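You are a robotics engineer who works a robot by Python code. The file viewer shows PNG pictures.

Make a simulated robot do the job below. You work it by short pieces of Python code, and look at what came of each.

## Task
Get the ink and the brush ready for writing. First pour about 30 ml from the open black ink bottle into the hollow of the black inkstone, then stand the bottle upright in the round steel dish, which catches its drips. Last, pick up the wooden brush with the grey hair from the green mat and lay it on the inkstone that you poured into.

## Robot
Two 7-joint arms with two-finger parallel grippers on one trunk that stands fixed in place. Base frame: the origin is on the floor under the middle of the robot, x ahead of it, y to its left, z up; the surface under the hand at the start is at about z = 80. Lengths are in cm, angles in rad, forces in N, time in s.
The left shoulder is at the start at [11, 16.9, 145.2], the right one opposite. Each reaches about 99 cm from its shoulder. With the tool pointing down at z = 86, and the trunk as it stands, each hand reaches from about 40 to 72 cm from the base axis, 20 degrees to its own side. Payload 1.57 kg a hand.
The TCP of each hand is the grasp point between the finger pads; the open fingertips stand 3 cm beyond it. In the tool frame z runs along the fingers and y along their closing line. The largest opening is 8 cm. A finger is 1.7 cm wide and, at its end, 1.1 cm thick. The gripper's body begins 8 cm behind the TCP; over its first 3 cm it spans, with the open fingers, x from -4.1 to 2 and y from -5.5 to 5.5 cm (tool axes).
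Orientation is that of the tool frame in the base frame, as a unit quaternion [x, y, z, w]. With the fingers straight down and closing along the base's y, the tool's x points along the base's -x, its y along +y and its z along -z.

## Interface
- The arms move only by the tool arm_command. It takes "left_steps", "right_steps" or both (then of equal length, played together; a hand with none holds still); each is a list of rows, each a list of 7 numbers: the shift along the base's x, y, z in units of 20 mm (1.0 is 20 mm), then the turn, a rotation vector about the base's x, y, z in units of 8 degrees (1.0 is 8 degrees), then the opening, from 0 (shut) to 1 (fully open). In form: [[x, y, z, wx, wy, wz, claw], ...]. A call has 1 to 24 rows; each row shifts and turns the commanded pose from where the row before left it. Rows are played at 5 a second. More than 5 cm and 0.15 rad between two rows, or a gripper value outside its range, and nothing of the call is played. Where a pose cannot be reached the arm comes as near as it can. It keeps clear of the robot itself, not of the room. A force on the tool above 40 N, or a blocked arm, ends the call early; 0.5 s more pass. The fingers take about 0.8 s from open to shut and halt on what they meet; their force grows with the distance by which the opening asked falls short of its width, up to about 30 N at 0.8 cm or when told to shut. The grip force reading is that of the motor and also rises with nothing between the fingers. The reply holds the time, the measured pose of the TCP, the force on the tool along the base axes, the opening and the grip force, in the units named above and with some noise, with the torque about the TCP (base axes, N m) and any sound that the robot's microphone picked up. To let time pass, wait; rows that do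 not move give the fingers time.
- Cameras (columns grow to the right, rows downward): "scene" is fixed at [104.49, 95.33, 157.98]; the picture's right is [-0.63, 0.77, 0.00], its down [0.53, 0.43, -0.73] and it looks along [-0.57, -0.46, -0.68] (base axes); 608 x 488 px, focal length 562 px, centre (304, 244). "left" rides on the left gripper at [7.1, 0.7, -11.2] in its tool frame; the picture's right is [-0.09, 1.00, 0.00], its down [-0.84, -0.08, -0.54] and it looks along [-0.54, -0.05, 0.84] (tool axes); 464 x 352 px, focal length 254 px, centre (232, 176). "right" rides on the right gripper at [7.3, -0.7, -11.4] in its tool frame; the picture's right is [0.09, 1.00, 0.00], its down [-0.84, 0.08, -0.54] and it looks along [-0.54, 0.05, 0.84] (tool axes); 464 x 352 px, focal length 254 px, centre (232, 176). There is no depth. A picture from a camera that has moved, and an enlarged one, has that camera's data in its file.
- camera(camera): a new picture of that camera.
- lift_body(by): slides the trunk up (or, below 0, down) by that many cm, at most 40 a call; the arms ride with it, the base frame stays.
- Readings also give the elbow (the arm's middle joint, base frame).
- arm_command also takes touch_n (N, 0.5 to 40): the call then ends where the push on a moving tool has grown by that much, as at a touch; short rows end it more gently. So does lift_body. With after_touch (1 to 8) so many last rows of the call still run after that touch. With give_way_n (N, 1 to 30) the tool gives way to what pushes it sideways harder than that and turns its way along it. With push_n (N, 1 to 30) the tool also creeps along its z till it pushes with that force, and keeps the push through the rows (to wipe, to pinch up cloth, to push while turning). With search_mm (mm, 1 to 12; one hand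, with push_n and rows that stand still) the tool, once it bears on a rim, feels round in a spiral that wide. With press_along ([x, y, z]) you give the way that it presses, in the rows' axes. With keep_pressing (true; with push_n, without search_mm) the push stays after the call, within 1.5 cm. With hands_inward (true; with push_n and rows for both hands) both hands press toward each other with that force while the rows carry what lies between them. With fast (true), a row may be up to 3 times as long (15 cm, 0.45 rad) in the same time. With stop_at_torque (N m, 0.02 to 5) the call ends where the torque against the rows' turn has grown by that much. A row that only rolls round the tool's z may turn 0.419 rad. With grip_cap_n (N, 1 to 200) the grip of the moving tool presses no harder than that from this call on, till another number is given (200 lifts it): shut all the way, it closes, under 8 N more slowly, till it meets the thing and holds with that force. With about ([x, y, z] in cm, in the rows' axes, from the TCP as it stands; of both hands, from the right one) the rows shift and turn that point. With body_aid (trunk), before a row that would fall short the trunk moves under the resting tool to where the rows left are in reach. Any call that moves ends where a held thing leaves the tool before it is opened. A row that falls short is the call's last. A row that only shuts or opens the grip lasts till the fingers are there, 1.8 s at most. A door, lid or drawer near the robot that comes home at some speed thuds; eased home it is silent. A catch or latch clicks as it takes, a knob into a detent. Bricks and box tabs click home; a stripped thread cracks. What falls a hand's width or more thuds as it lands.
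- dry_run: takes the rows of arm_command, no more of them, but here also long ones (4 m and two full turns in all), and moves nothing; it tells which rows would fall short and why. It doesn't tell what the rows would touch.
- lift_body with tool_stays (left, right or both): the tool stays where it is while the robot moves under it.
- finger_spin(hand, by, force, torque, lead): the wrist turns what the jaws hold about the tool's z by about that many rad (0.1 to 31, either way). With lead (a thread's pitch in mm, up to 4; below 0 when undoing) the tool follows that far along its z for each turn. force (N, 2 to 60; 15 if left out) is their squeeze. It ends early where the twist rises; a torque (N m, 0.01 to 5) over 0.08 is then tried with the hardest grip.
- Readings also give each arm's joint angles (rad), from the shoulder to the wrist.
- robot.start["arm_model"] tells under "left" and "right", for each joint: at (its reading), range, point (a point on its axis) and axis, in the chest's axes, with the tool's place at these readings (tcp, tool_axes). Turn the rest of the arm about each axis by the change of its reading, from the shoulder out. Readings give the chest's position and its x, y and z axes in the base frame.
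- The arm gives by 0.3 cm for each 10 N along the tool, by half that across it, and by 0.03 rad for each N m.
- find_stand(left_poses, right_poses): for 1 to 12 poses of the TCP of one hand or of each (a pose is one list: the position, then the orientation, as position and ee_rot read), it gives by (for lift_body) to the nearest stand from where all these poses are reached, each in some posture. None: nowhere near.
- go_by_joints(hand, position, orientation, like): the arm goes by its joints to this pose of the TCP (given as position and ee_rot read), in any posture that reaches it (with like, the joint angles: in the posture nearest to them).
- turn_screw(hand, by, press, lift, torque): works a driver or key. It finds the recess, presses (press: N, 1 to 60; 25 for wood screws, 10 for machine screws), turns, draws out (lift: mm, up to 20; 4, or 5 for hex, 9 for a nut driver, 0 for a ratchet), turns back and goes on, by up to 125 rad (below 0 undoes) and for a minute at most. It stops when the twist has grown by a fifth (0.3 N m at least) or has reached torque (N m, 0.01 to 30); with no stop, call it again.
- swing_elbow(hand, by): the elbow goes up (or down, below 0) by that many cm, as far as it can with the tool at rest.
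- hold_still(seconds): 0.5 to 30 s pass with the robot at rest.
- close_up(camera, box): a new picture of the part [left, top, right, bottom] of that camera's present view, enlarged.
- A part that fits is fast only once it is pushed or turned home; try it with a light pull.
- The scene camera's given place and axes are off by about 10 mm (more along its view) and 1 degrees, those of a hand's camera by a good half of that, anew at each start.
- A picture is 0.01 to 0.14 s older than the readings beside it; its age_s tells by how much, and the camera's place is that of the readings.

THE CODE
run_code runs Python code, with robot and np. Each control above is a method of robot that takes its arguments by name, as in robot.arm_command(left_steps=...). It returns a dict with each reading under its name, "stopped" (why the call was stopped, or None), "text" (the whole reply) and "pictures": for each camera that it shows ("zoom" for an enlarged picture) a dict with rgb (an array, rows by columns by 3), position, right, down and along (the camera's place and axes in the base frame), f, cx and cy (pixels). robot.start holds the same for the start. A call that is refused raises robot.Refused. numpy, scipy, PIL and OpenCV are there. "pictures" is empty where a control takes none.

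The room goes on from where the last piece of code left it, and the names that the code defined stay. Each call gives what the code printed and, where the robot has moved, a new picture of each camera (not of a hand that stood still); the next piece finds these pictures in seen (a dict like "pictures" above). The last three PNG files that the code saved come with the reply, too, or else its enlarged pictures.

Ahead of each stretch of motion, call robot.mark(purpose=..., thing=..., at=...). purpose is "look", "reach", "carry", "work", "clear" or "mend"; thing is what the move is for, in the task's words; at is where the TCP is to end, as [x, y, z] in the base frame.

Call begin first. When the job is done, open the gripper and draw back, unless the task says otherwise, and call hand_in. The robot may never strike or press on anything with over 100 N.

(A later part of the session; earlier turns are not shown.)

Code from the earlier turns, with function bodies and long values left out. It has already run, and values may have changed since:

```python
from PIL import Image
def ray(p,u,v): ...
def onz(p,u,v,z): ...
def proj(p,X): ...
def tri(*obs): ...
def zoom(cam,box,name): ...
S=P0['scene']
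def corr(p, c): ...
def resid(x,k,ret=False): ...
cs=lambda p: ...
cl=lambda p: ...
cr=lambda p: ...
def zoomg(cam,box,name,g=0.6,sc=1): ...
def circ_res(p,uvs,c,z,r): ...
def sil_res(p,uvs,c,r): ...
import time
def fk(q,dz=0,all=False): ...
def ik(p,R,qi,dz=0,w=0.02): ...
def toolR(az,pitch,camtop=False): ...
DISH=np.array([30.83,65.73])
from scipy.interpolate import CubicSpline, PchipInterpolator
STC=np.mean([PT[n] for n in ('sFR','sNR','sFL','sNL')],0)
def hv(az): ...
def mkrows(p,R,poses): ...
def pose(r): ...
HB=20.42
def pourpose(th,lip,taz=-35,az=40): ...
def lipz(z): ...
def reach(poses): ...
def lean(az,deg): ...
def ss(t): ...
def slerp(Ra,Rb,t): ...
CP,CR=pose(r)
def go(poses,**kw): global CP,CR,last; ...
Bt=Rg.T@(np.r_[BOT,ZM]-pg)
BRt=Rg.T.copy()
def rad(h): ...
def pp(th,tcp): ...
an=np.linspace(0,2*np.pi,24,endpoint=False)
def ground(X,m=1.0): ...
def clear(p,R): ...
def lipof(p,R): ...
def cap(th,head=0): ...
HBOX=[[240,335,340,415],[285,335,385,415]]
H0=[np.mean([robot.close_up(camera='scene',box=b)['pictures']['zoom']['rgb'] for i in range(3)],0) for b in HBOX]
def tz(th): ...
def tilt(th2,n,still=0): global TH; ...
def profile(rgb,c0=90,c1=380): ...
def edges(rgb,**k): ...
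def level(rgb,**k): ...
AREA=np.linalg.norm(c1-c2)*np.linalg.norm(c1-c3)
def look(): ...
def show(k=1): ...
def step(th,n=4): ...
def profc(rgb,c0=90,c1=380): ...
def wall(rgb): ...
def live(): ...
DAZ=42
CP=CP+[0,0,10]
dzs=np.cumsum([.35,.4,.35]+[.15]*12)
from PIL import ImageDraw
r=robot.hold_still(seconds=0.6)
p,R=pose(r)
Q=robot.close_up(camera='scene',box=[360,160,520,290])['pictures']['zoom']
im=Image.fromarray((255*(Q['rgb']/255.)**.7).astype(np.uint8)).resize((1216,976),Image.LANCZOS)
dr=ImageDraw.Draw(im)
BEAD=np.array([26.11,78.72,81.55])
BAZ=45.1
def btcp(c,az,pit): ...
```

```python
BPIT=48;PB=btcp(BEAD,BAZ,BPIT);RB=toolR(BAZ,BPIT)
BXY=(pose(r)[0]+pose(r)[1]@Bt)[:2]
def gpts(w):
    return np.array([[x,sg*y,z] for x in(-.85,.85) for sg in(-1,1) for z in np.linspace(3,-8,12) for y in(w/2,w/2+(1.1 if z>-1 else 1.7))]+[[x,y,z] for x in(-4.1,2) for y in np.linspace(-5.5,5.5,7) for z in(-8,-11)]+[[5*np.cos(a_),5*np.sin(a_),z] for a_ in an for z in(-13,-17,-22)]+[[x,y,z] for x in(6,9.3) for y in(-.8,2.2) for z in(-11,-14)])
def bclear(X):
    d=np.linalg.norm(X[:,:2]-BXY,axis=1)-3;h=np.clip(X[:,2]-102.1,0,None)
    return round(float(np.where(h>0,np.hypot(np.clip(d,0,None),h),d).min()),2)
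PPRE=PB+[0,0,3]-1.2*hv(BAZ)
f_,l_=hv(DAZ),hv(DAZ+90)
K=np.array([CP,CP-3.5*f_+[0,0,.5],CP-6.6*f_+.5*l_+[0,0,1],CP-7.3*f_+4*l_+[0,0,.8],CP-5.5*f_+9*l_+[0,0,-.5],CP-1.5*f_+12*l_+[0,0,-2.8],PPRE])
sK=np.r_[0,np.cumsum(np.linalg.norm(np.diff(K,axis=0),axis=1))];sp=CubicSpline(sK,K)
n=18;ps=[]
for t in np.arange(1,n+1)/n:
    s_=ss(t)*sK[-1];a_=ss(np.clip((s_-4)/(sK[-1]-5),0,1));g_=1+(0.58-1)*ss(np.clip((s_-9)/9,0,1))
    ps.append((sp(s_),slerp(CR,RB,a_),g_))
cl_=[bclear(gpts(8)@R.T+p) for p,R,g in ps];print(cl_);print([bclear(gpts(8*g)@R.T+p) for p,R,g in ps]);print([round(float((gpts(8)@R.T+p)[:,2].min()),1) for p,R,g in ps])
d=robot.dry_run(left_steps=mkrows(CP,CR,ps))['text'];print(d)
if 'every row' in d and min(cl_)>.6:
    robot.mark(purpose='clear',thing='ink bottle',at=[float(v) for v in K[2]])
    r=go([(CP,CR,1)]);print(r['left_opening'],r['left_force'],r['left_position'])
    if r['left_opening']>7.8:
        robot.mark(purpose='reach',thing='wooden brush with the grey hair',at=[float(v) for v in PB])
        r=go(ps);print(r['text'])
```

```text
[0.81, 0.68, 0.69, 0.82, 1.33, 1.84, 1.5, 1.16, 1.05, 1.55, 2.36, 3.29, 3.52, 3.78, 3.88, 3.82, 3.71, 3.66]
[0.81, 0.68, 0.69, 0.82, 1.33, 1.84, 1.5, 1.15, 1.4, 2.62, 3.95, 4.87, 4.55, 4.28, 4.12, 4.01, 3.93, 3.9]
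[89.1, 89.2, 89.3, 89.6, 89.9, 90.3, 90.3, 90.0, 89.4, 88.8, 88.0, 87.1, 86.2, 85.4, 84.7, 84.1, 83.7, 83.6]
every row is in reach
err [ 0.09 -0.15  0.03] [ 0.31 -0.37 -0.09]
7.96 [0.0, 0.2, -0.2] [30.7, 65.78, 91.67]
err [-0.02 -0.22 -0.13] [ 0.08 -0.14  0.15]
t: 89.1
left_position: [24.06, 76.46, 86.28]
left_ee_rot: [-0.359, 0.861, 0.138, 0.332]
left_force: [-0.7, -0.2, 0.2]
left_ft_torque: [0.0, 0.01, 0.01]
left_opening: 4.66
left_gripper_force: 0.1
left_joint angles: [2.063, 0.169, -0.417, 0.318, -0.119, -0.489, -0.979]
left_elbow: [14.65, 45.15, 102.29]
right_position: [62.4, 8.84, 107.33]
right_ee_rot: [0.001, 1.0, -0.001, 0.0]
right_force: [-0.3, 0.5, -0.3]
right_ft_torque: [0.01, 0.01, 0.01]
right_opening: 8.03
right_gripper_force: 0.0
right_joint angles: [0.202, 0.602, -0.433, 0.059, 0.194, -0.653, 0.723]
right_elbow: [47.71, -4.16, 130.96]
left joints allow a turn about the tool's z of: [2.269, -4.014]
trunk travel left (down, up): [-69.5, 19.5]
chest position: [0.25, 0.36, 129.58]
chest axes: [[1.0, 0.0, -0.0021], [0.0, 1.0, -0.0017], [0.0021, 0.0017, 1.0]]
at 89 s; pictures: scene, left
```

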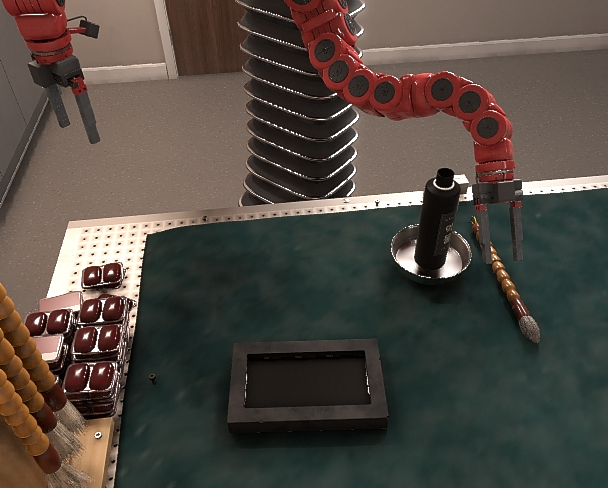

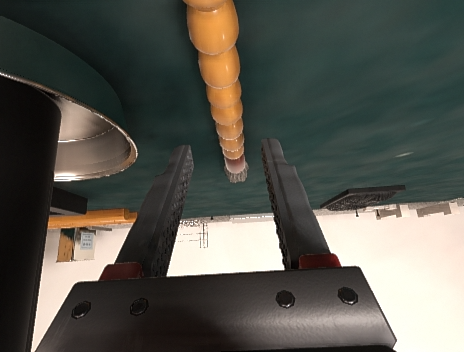

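```python
Q=robot.close_up(camera='left',box=[100,0,364,200])['pictures']['zoom'];QB=Q
im=Image.fromarray((255*(Q['rgb']/255.)**.8).astype(np.uint8)).resize((1392,1056),Image.LANCZOS);dr=ImageDraw.Draw(im)
for c_,rr in (((21.39,73.99),1.2),((23,75.65),1.1),((24.42,77.08),1.15),((26.11,78.72),1.18),((29.48,82.11),1.1),((33.36,85.95),1.15)):
    for a_ in an:
        u,v=3*proj(cl(Q),np.r_[c_,81.55]+rr*(np.cos(a_)*hv(BAZ+90)+[0,0,np.sin(a_)]));dr.ellipse([u-2,v-2,u+2,v+2],fill='lime')
im.save('q.png')
Q2=zoomg('scene',[440,190,560,310],'q2.png',.7)
```

```text
at 89 s; pictures: q.png, q2.png
```

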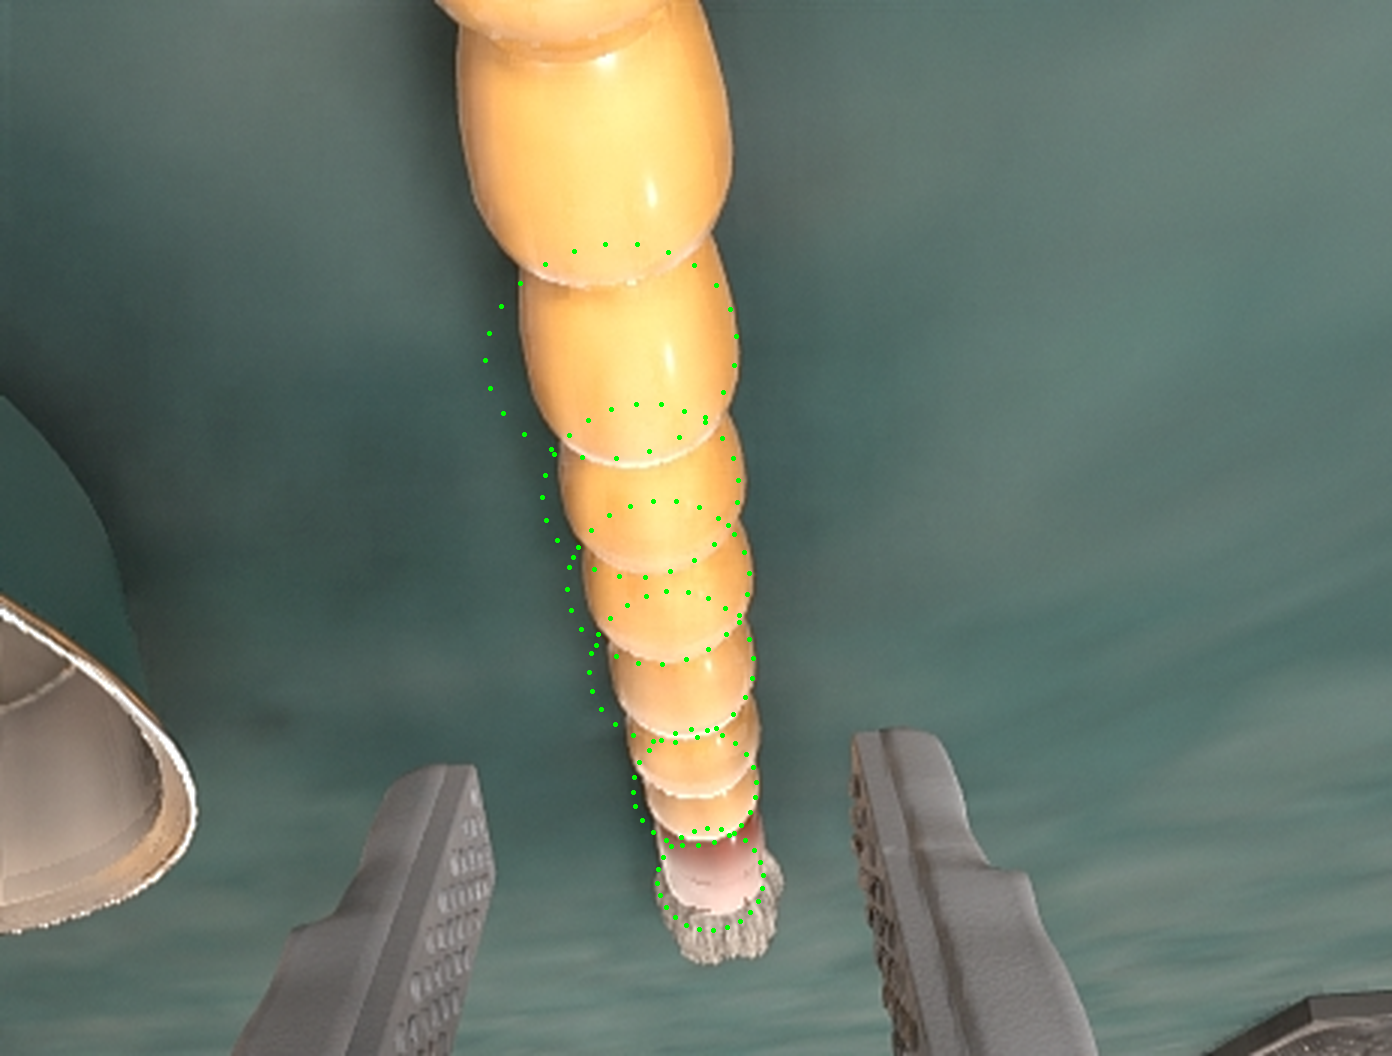

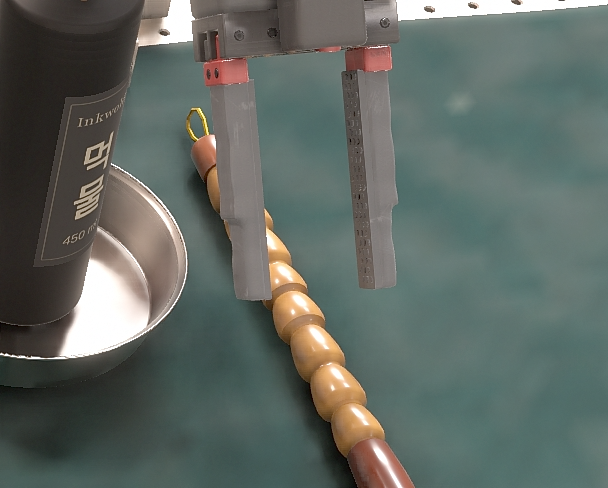

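```python
PB2=PB+0.12*hv(BAZ+90);PB2[2]=83.35
off=pose(r)[0]-CP
tg=PB2-off*0.8
n=7
r=go([(CP+(tg-CP)*(0.5*ss(t)+0.5*t),RB,0.58) for t in np.arange(1,n+1)/n],touch_n=5)
e=pose(r)[0]-PB2;print(r['left_position'],r['left_force'],e,e@hv(BAZ+90))
if not r['stopped'] and abs(e[2])<.3 and abs(e@hv(BAZ+90))<.4:
    r=go([(CP,CR,0)],grip_cap_n=20);print(r['text'])
Q2=zoomg('scene',[440,190,560,310],'q2.png',.7)
```

```text
err [ 0.08 -0.04  0.05] [ 0.08 -0.14  0.15]
[24.93, 77.75, 83.51] [0.1, -0.1, -0.6] [0.09 0.13 0.16] 0.031145584956623788
err [ 0.12 -0.05  0.06] [ 0.   -0.13 -0.03]
t: 92.6
left_position: [24.97, 77.74, 83.52]
left_ee_rot: [-0.358, 0.862, 0.137, 0.332]
left_force: [0.1, -0.2, -0.3]
left_mean force: [-0.01, 0.02, 0.11]
left_ft_torque: [0.04, 0.0, 0.02]
left_opening: 1.91
left_gripper_force: 16.9
left_joint angles: [2.091, 0.192, -0.398, 0.257, -0.061, -0.428, -0.958]
left_elbow: [13.61, 46.28, 101.84]
right_position: [62.4, 8.83, 107.32]
right_ee_rot: [0.001, 1.0, -0.001, 0.0]
right_force: [0.1, 0.1, -0.2]
right_mean force: [-0.17, -0.32, 0.04]
right_ft_torque: [-0.01, 0.03, 0.01]
right_opening: 8.03
right_gripper_force: 0.0
right_joint angles: [0.202, 0.602, -0.433, 0.059, 0.194, -0.653, 0.723]
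right_elbow: [47.71, -4.16, 130.96]
left joints allow a turn about the tool's z of: [2.094, -3.84]
trunk travel left (down, up): [-69.5, 19.5]
chest position: [0.25, 0.36, 129.58]
chest axes: [[1.0, 0.0, -0.0022], [0.0, 1.0, -0.0016], [0.0022, 0.0016, 1.0]]
at 93 s; pictures: scene, left, q2.png
```

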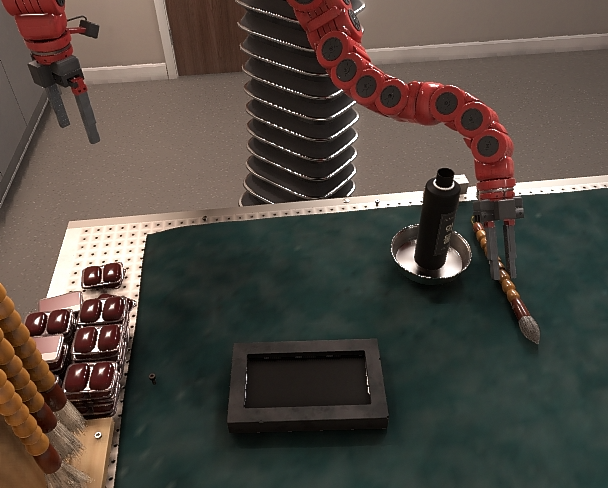

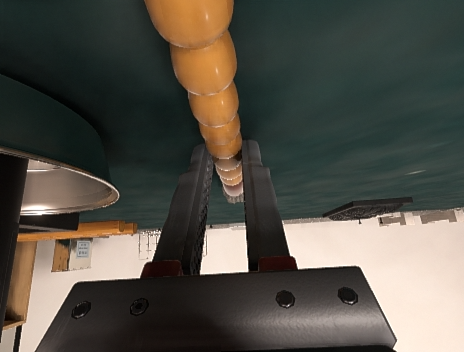

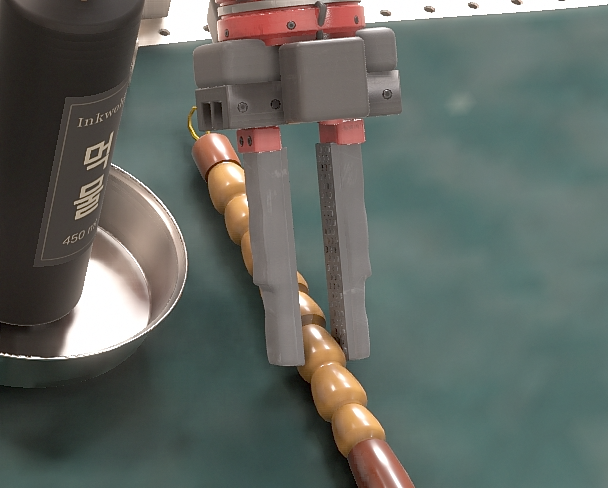

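```python
pbg,Rbg=pose(r);BC0=np.array([26.11,78.72,81.42])+0.12*hv(BAZ+90)
BCt=Rbg.T@(BC0-pbg);BAt=Rbg.T@hv(BAZ);IMG_G=seen['left']['rgb']
SAZ=8;RS=toolR(SAZ,BPIT);PS=np.r_[STC[:2],83.13+1.07]-RS@BCt
print(PS)
robot.mark(purpose='carry',thing='wooden brush with the grey hair onto the inkstone',at=[float(v) for v in PS])
n=12
ps=[(CP+[0,0,25*ss(t)]+5*hv(BAZ)*ss(t)**2,RB,0) for t in np.arange(1,n+1)/n]
d=robot.dry_run(left_steps=mkrows(CP,CR,ps))['text'];print(d)
if 'every row' in d:
    r=go(ps);print(r['text'])
```

```text
[65.41 63.99 86.3 ]
every row is in reach
err [ 0.07 -0.07 -0.08] [ 0.26 -0.3   0.16]
t: 95.5
left_position: [28.45, 81.26, 108.38]
left_ee_rot: [-0.359, 0.861, 0.139, 0.334]
left_force: [-0.4, -0.2, -1.2]
left_ft_torque: [-0.04, 0.01, 0.01]
left_opening: 1.91
left_gripper_force: 17.2
left_joint angles: [2.072, 0.363, -0.485, 0.276, -0.054, -0.569, -0.536]
left_elbow: [13.83, 52.21, 117.56]
right_position: [62.4, 8.84, 107.32]
right_ee_rot: [0.0, 1.0, -0.001, 0.0]
right_force: [0.1, -0.4, -0.4]
right_ft_torque: [0.03, 0.0, -0.01]
right_opening: 8.03
right_gripper_force: 0.1
right_joint angles: [0.204, 0.602, -0.433, 0.061, 0.192, -0.653, 0.723]
right_elbow: [47.58, -3.97, 130.88]
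left joints allow a turn about the tool's z of: [2.443, -3.491]
trunk travel left (down, up): [-69.5, 19.5]
chest position: [0.3, 0.23, 129.57]
chest axes: [[1.0, 0.0, -0.0022], [-0.0001, 1.0, -0.0019], [0.0022, 0.0019, 1.0]]
at 96 s; pictures: scene, left
```

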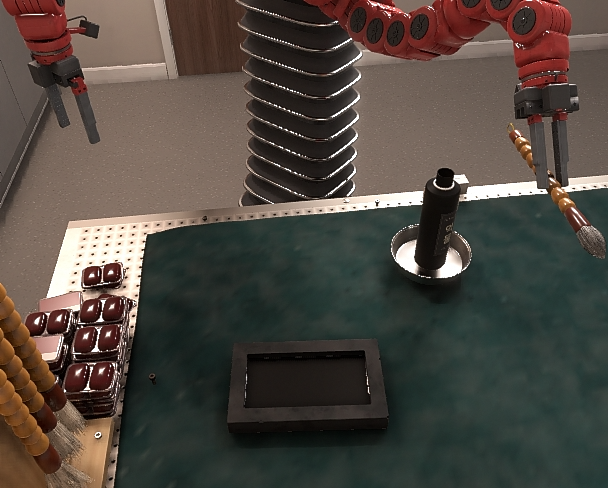

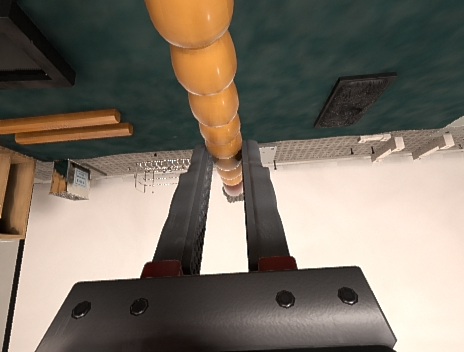

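```python
Lc=cl(seen['left'])
print('bars',onz(Lc,118,112,81),onz(Lc,0,122,81),'rack base',onz(cs(S),113,418,82),onz(cs(S),107,487,82),'hair',onz(cs(S),85,430,90),onz(cs(S),85,480,90))
SH=np.array([11,16.9]);tg=PS+[0,0,12+2]
def pol(p): d=p[:2]-SH;return np.hypot(*d),np.arctan2(d[1],d[0])
(r0,a0),(r1,a1)=pol(CP),pol(tg)
n=16;ps=[]
for t in np.arange(1,n+1)/n:
    u_=ss(t);rr=r0+(r1-r0)*u_;aa=a0+(a1-a0)*u_
    ps.append((np.r_[SH+rr*np.array([np.cos(aa),np.sin(aa)]),CP[2]+(tg[2]-CP[2])*ss(np.clip((t-.5)/.5,0,1))],slerp(CR,RS,u_),0))
BRP=np.array([BCt+BAt*s_+Rbg.T@[0,0,-1.1] for s_ in np.linspace(-17.5,15.7,34)])
c1_=[bclear(np.vstack([gpts(2),BRP])@R.T+p) for p,R,g in ps];print(c1_)
print('tip',PS+RS@BRP[-1])
d=robot.dry_run(left_steps=mkrows(CP,CR,ps+[(tg-[0,0,2.6],RS,0)]))['text'];print(d)
if 'every row' in d and min(c1_)>2.5:
    r=go(ps);print(r['left_elbow'],r['chest position'])
    if not r['stopped'] and r['left_elbow'][2]>105:
        r=robot.lift_body(by=-12);CP=CP-[0,0,12];print(r['text'])
Q2=zoomg('scene',[190,270,450,470],'q2.png',.7)
```

```text
bars [73.64 88.25 81.  ] [93.68 68.02 81.  ] rack base [89.59 45.08 82.  ] [96.63 52.93 82.  ] hair [94.64 48.92 90.  ] [98.69 54.59 90.  ]
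[9.84, 9.08, 7.93, 6.53, 5.04, 3.76, 3.21, 3.33, 4.32, 6.26, 8.67, 11.12, 13.24, 14.47, 15.31, 15.62]
tip [82.44 66.4  83.07]
every row is in reach
err [ 0.28  0.   -0.14] [ 0.14 -0.06  0.28]
[33.23, 49.77, 120.12] [0.33, 0.28, 129.59]
t: 101.2
left_position: [65.62, 64.03, 88.26]
left_ee_rot: [-0.067, 0.931, 0.027, 0.358]
left_force: [-0.3, -0.5, 0.0]
left_ft_torque: [0.0, 0.04, 0.03]
left_opening: 1.91
left_gripper_force: 17.8
left_joint angles: [1.452, 0.496, -0.382, 0.033, 0.363, -0.342, -0.654]
left_elbow: [33.14, 49.86, 108.13]
right_position: [62.44, 8.85, 95.29]
right_ee_rot: [0.0, 1.0, -0.001, 0.0]
right_force: [0.8, 0.2, -0.8]
right_ft_torque: [0.0, 0.0, -0.01]
right_opening: 8.03
right_gripper_force: 0.1
right_joint angles: [0.209, 0.604, -0.436, 0.059, 0.199, -0.653, 0.726]
right_elbow: [47.67, -4.26, 119.01]
trunk travel left (down, up): [-57.5, 31.5]
chest position: [0.34, 0.27, 117.43]
chest axes: [[1.0, 0.0, -0.0029], [0.0, 1.0, -0.0018], [0.0029, 0.0018, 1.0]]
at 101 s; pictures: scene, right, left, q2.png
```

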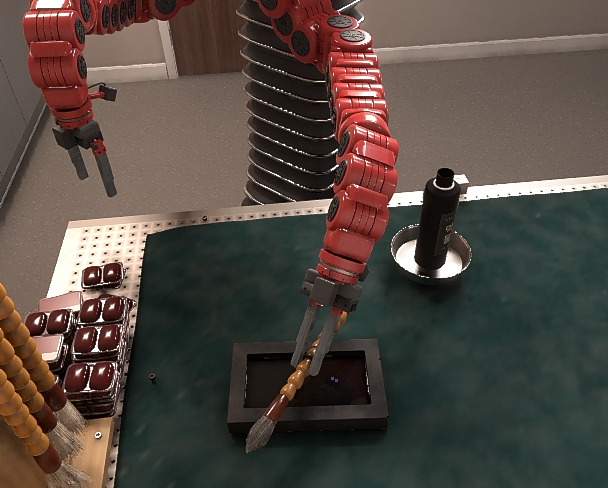

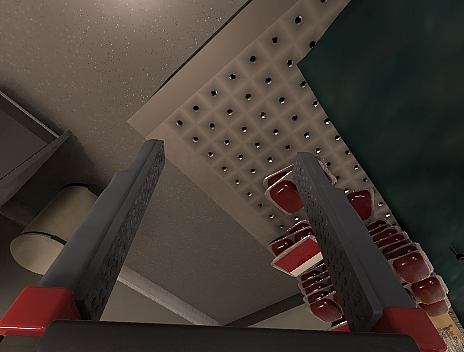

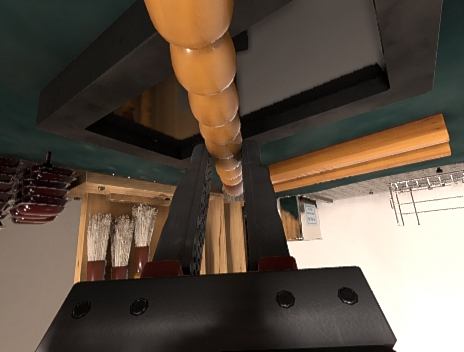

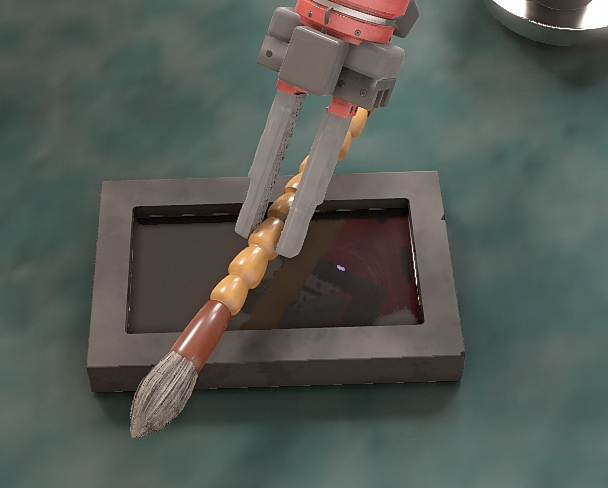

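```python
dzs=np.cumsum([.35,.45,.4,.25]+[.12]*9)
r=go([(CP-[0,0,d_],CR,0) for d_ in dzs],touch_n=3);print(r['text'])
Q2=zoomg('scene',[220,310,400,460],'q2.png',.7)
```

```text
STOPPED stopped in row 10 (left hand): the force on the tool changed by as much as was asked; the commanded pose now lies on the row's line, as far along as the tool got
err [0. 0. 0.] [0. 0. 0.]
t: 103.8
left_position: [65.69, 64.01, 86.4]
left_ee_rot: [-0.066, 0.93, 0.027, 0.36]
left_force: [0.9, 0.0, 0.8]
left_ft_torque: [0.03, -0.05, -0.01]
left_opening: 1.91
left_gripper_force: 17.2
left_joint angles: [1.424, 0.482, -0.363, 0.033, 0.356, -0.332, -0.686]
left_elbow: [33.48, 49.86, 106.7]
right_position: [62.39, 8.88, 95.29]
right_ee_rot: [0.0, 1.0, -0.001, 0.0]
right_force: [-0.4, 0.3, 0.2]
right_ft_torque: [-0.03, 0.04, -0.02]
right_opening: 8.03
right_gripper_force: 0.0
right_joint angles: [0.206, 0.604, -0.436, 0.059, 0.199, -0.651, 0.724]
right_elbow: [47.67, -4.26, 119.01]
left joints allow a turn about the tool's z of: [2.269, -4.189]
trunk travel left (down, up): [-57.4, 31.6]
chest position: [0.35, 0.26, 117.43]
chest axes: [[1.0, 0.0, -0.003], [0.0, 1.0, -0.0017], [0.003, 0.0017, 1.0]]
stopped in row 10 (left hand): the force on the tool changed by as much as was asked; the commanded pose now lies on the row's line, as far along as the tool got
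at 104 s; pictures: scene, left, q2.png
```

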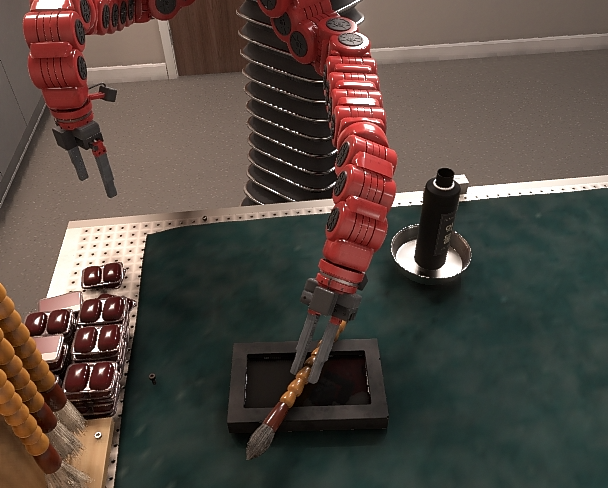

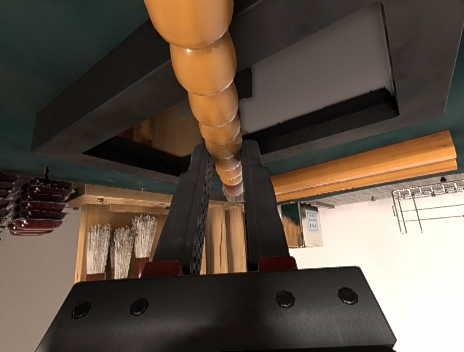

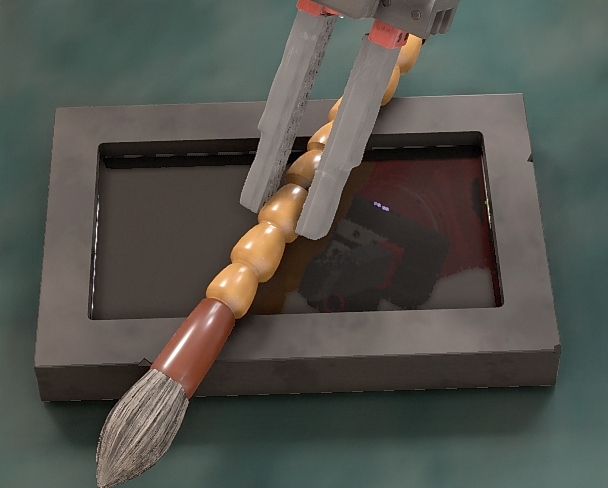

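```python
PEND=CP+[0,0,14]-4*hv(30)
robot.mark(purpose='clear',thing='wooden brush with the grey hair',at=[float(v) for v in PEND])
r=go([(CP,CR,g) for g in (.27,.33,.40,.48)]);print(r['t'],r['left_opening'],r['left_position'])
Q1=zoomg('scene',[220,310,400,460],'q1.png',.7)
time.sleep(1)
Q2=zoomg('scene',[220,310,400,460],'q2.png',.7)
```

```text
err [ 0.01 -0.04 -0.01] [-0.27  0.24  0.02]
105.4 3.82 [65.7, 63.97, 86.39]
at 105 s; pictures: scene, left, q1.png, q2.png
```

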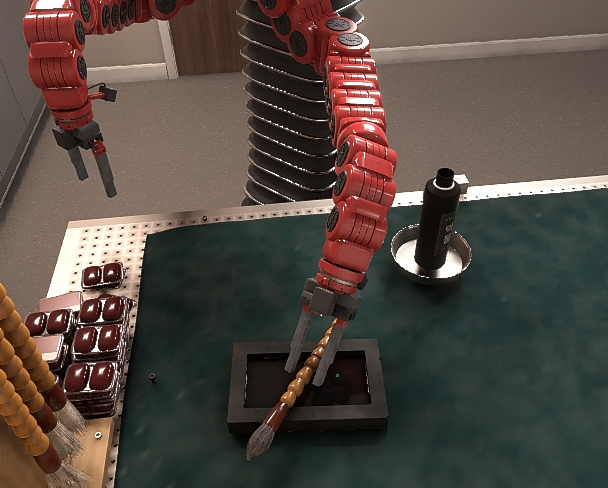

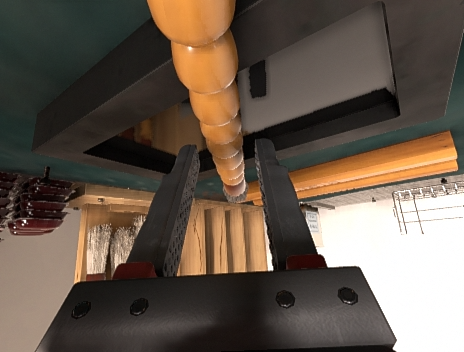

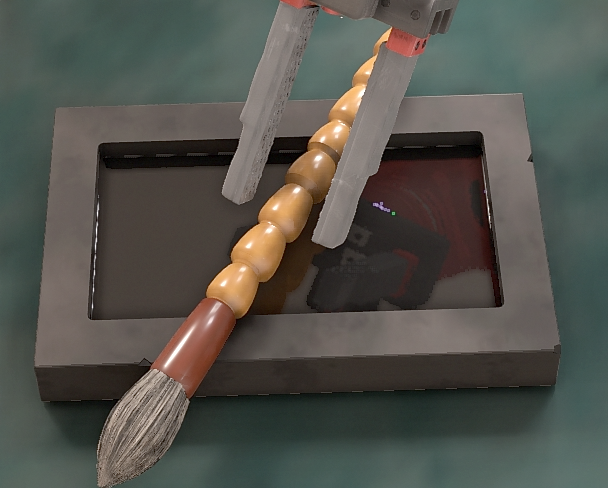

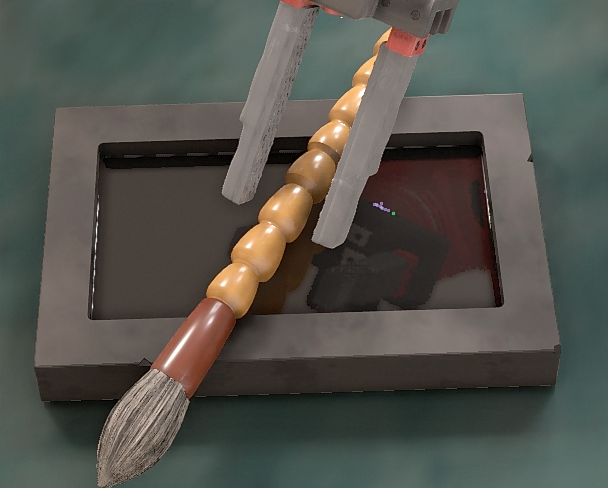

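```python
PEND=CP+[0,0,17]+np.array([0,-4,0])
robot.mark(purpose='clear',thing='wooden brush with the grey hair',at=[float(v) for v in PEND])
n=10
ps=[(CP+[0,-4*ss(t)**3,17*ss(t)],CR,.48+.52*min(1,1.4*t)) for t in np.arange(1,n+1)/n]
d=robot.dry_run(left_steps=mkrows(CP,CR,ps))['text'];print(d)
if 'every row' in d:
    r=go(ps);print(r['t'],r['left_position'],r['left_elbow'],r['left_opening'])
Q1=zoomg('scene',[200,280,430,470],'q1.png',.65)
Q2=zoomg('scene',[350,150,520,300],'q2.png',.7)
pz=robot.close_up(camera='scene',box=HBOX[0])['pictures']['zoom']
print('ml',(level(pz['rgb'],c0=80,c1=280)-level(H0[0],c0=80,c1=280))*AREA)
now=robot.camera(camera='scene')['pictures']['scene']['rgb'].astype(float);a0_=S['rgb'].astype(float)
Image.fromarray(np.clip(4*abs(now*np.median(a0_)/np.median(now)-a0_),0,255).astype(np.uint8)).save('diff.png')
```

```text
every row is in reach
err [0.02 0.1  0.02] [-0.07 -0.   -0.15]
108.1 [65.71, 60.11, 103.42] [32.44, 48.46, 116.29] 7.96
ml [26.07 25.61]
at 108 s; pictures: scene, left, q1.png, q2.png, diff.png
```

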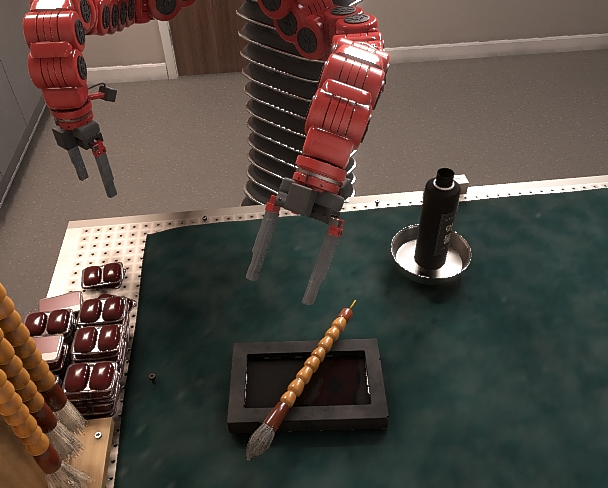

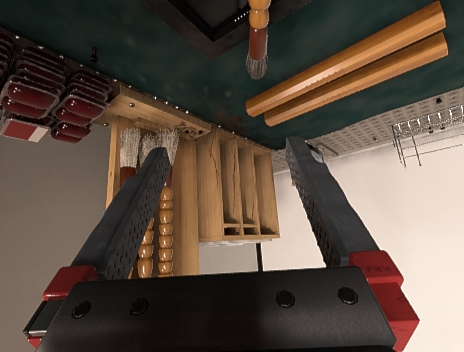

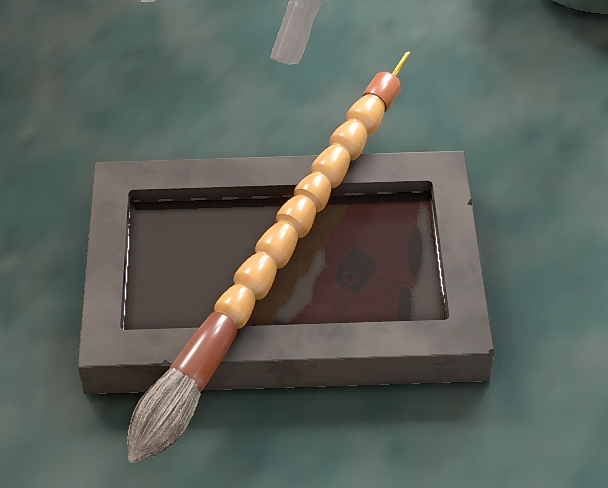

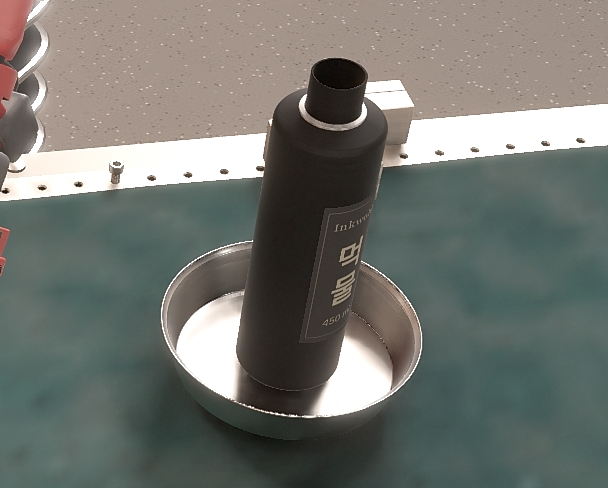

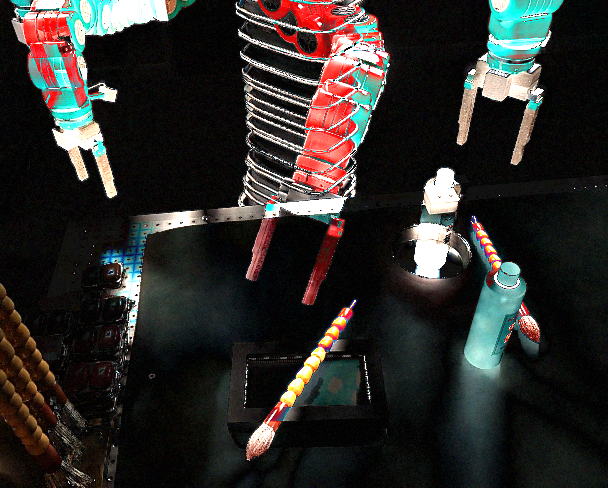

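Request:
hand_in()

```text
Handed in.
```

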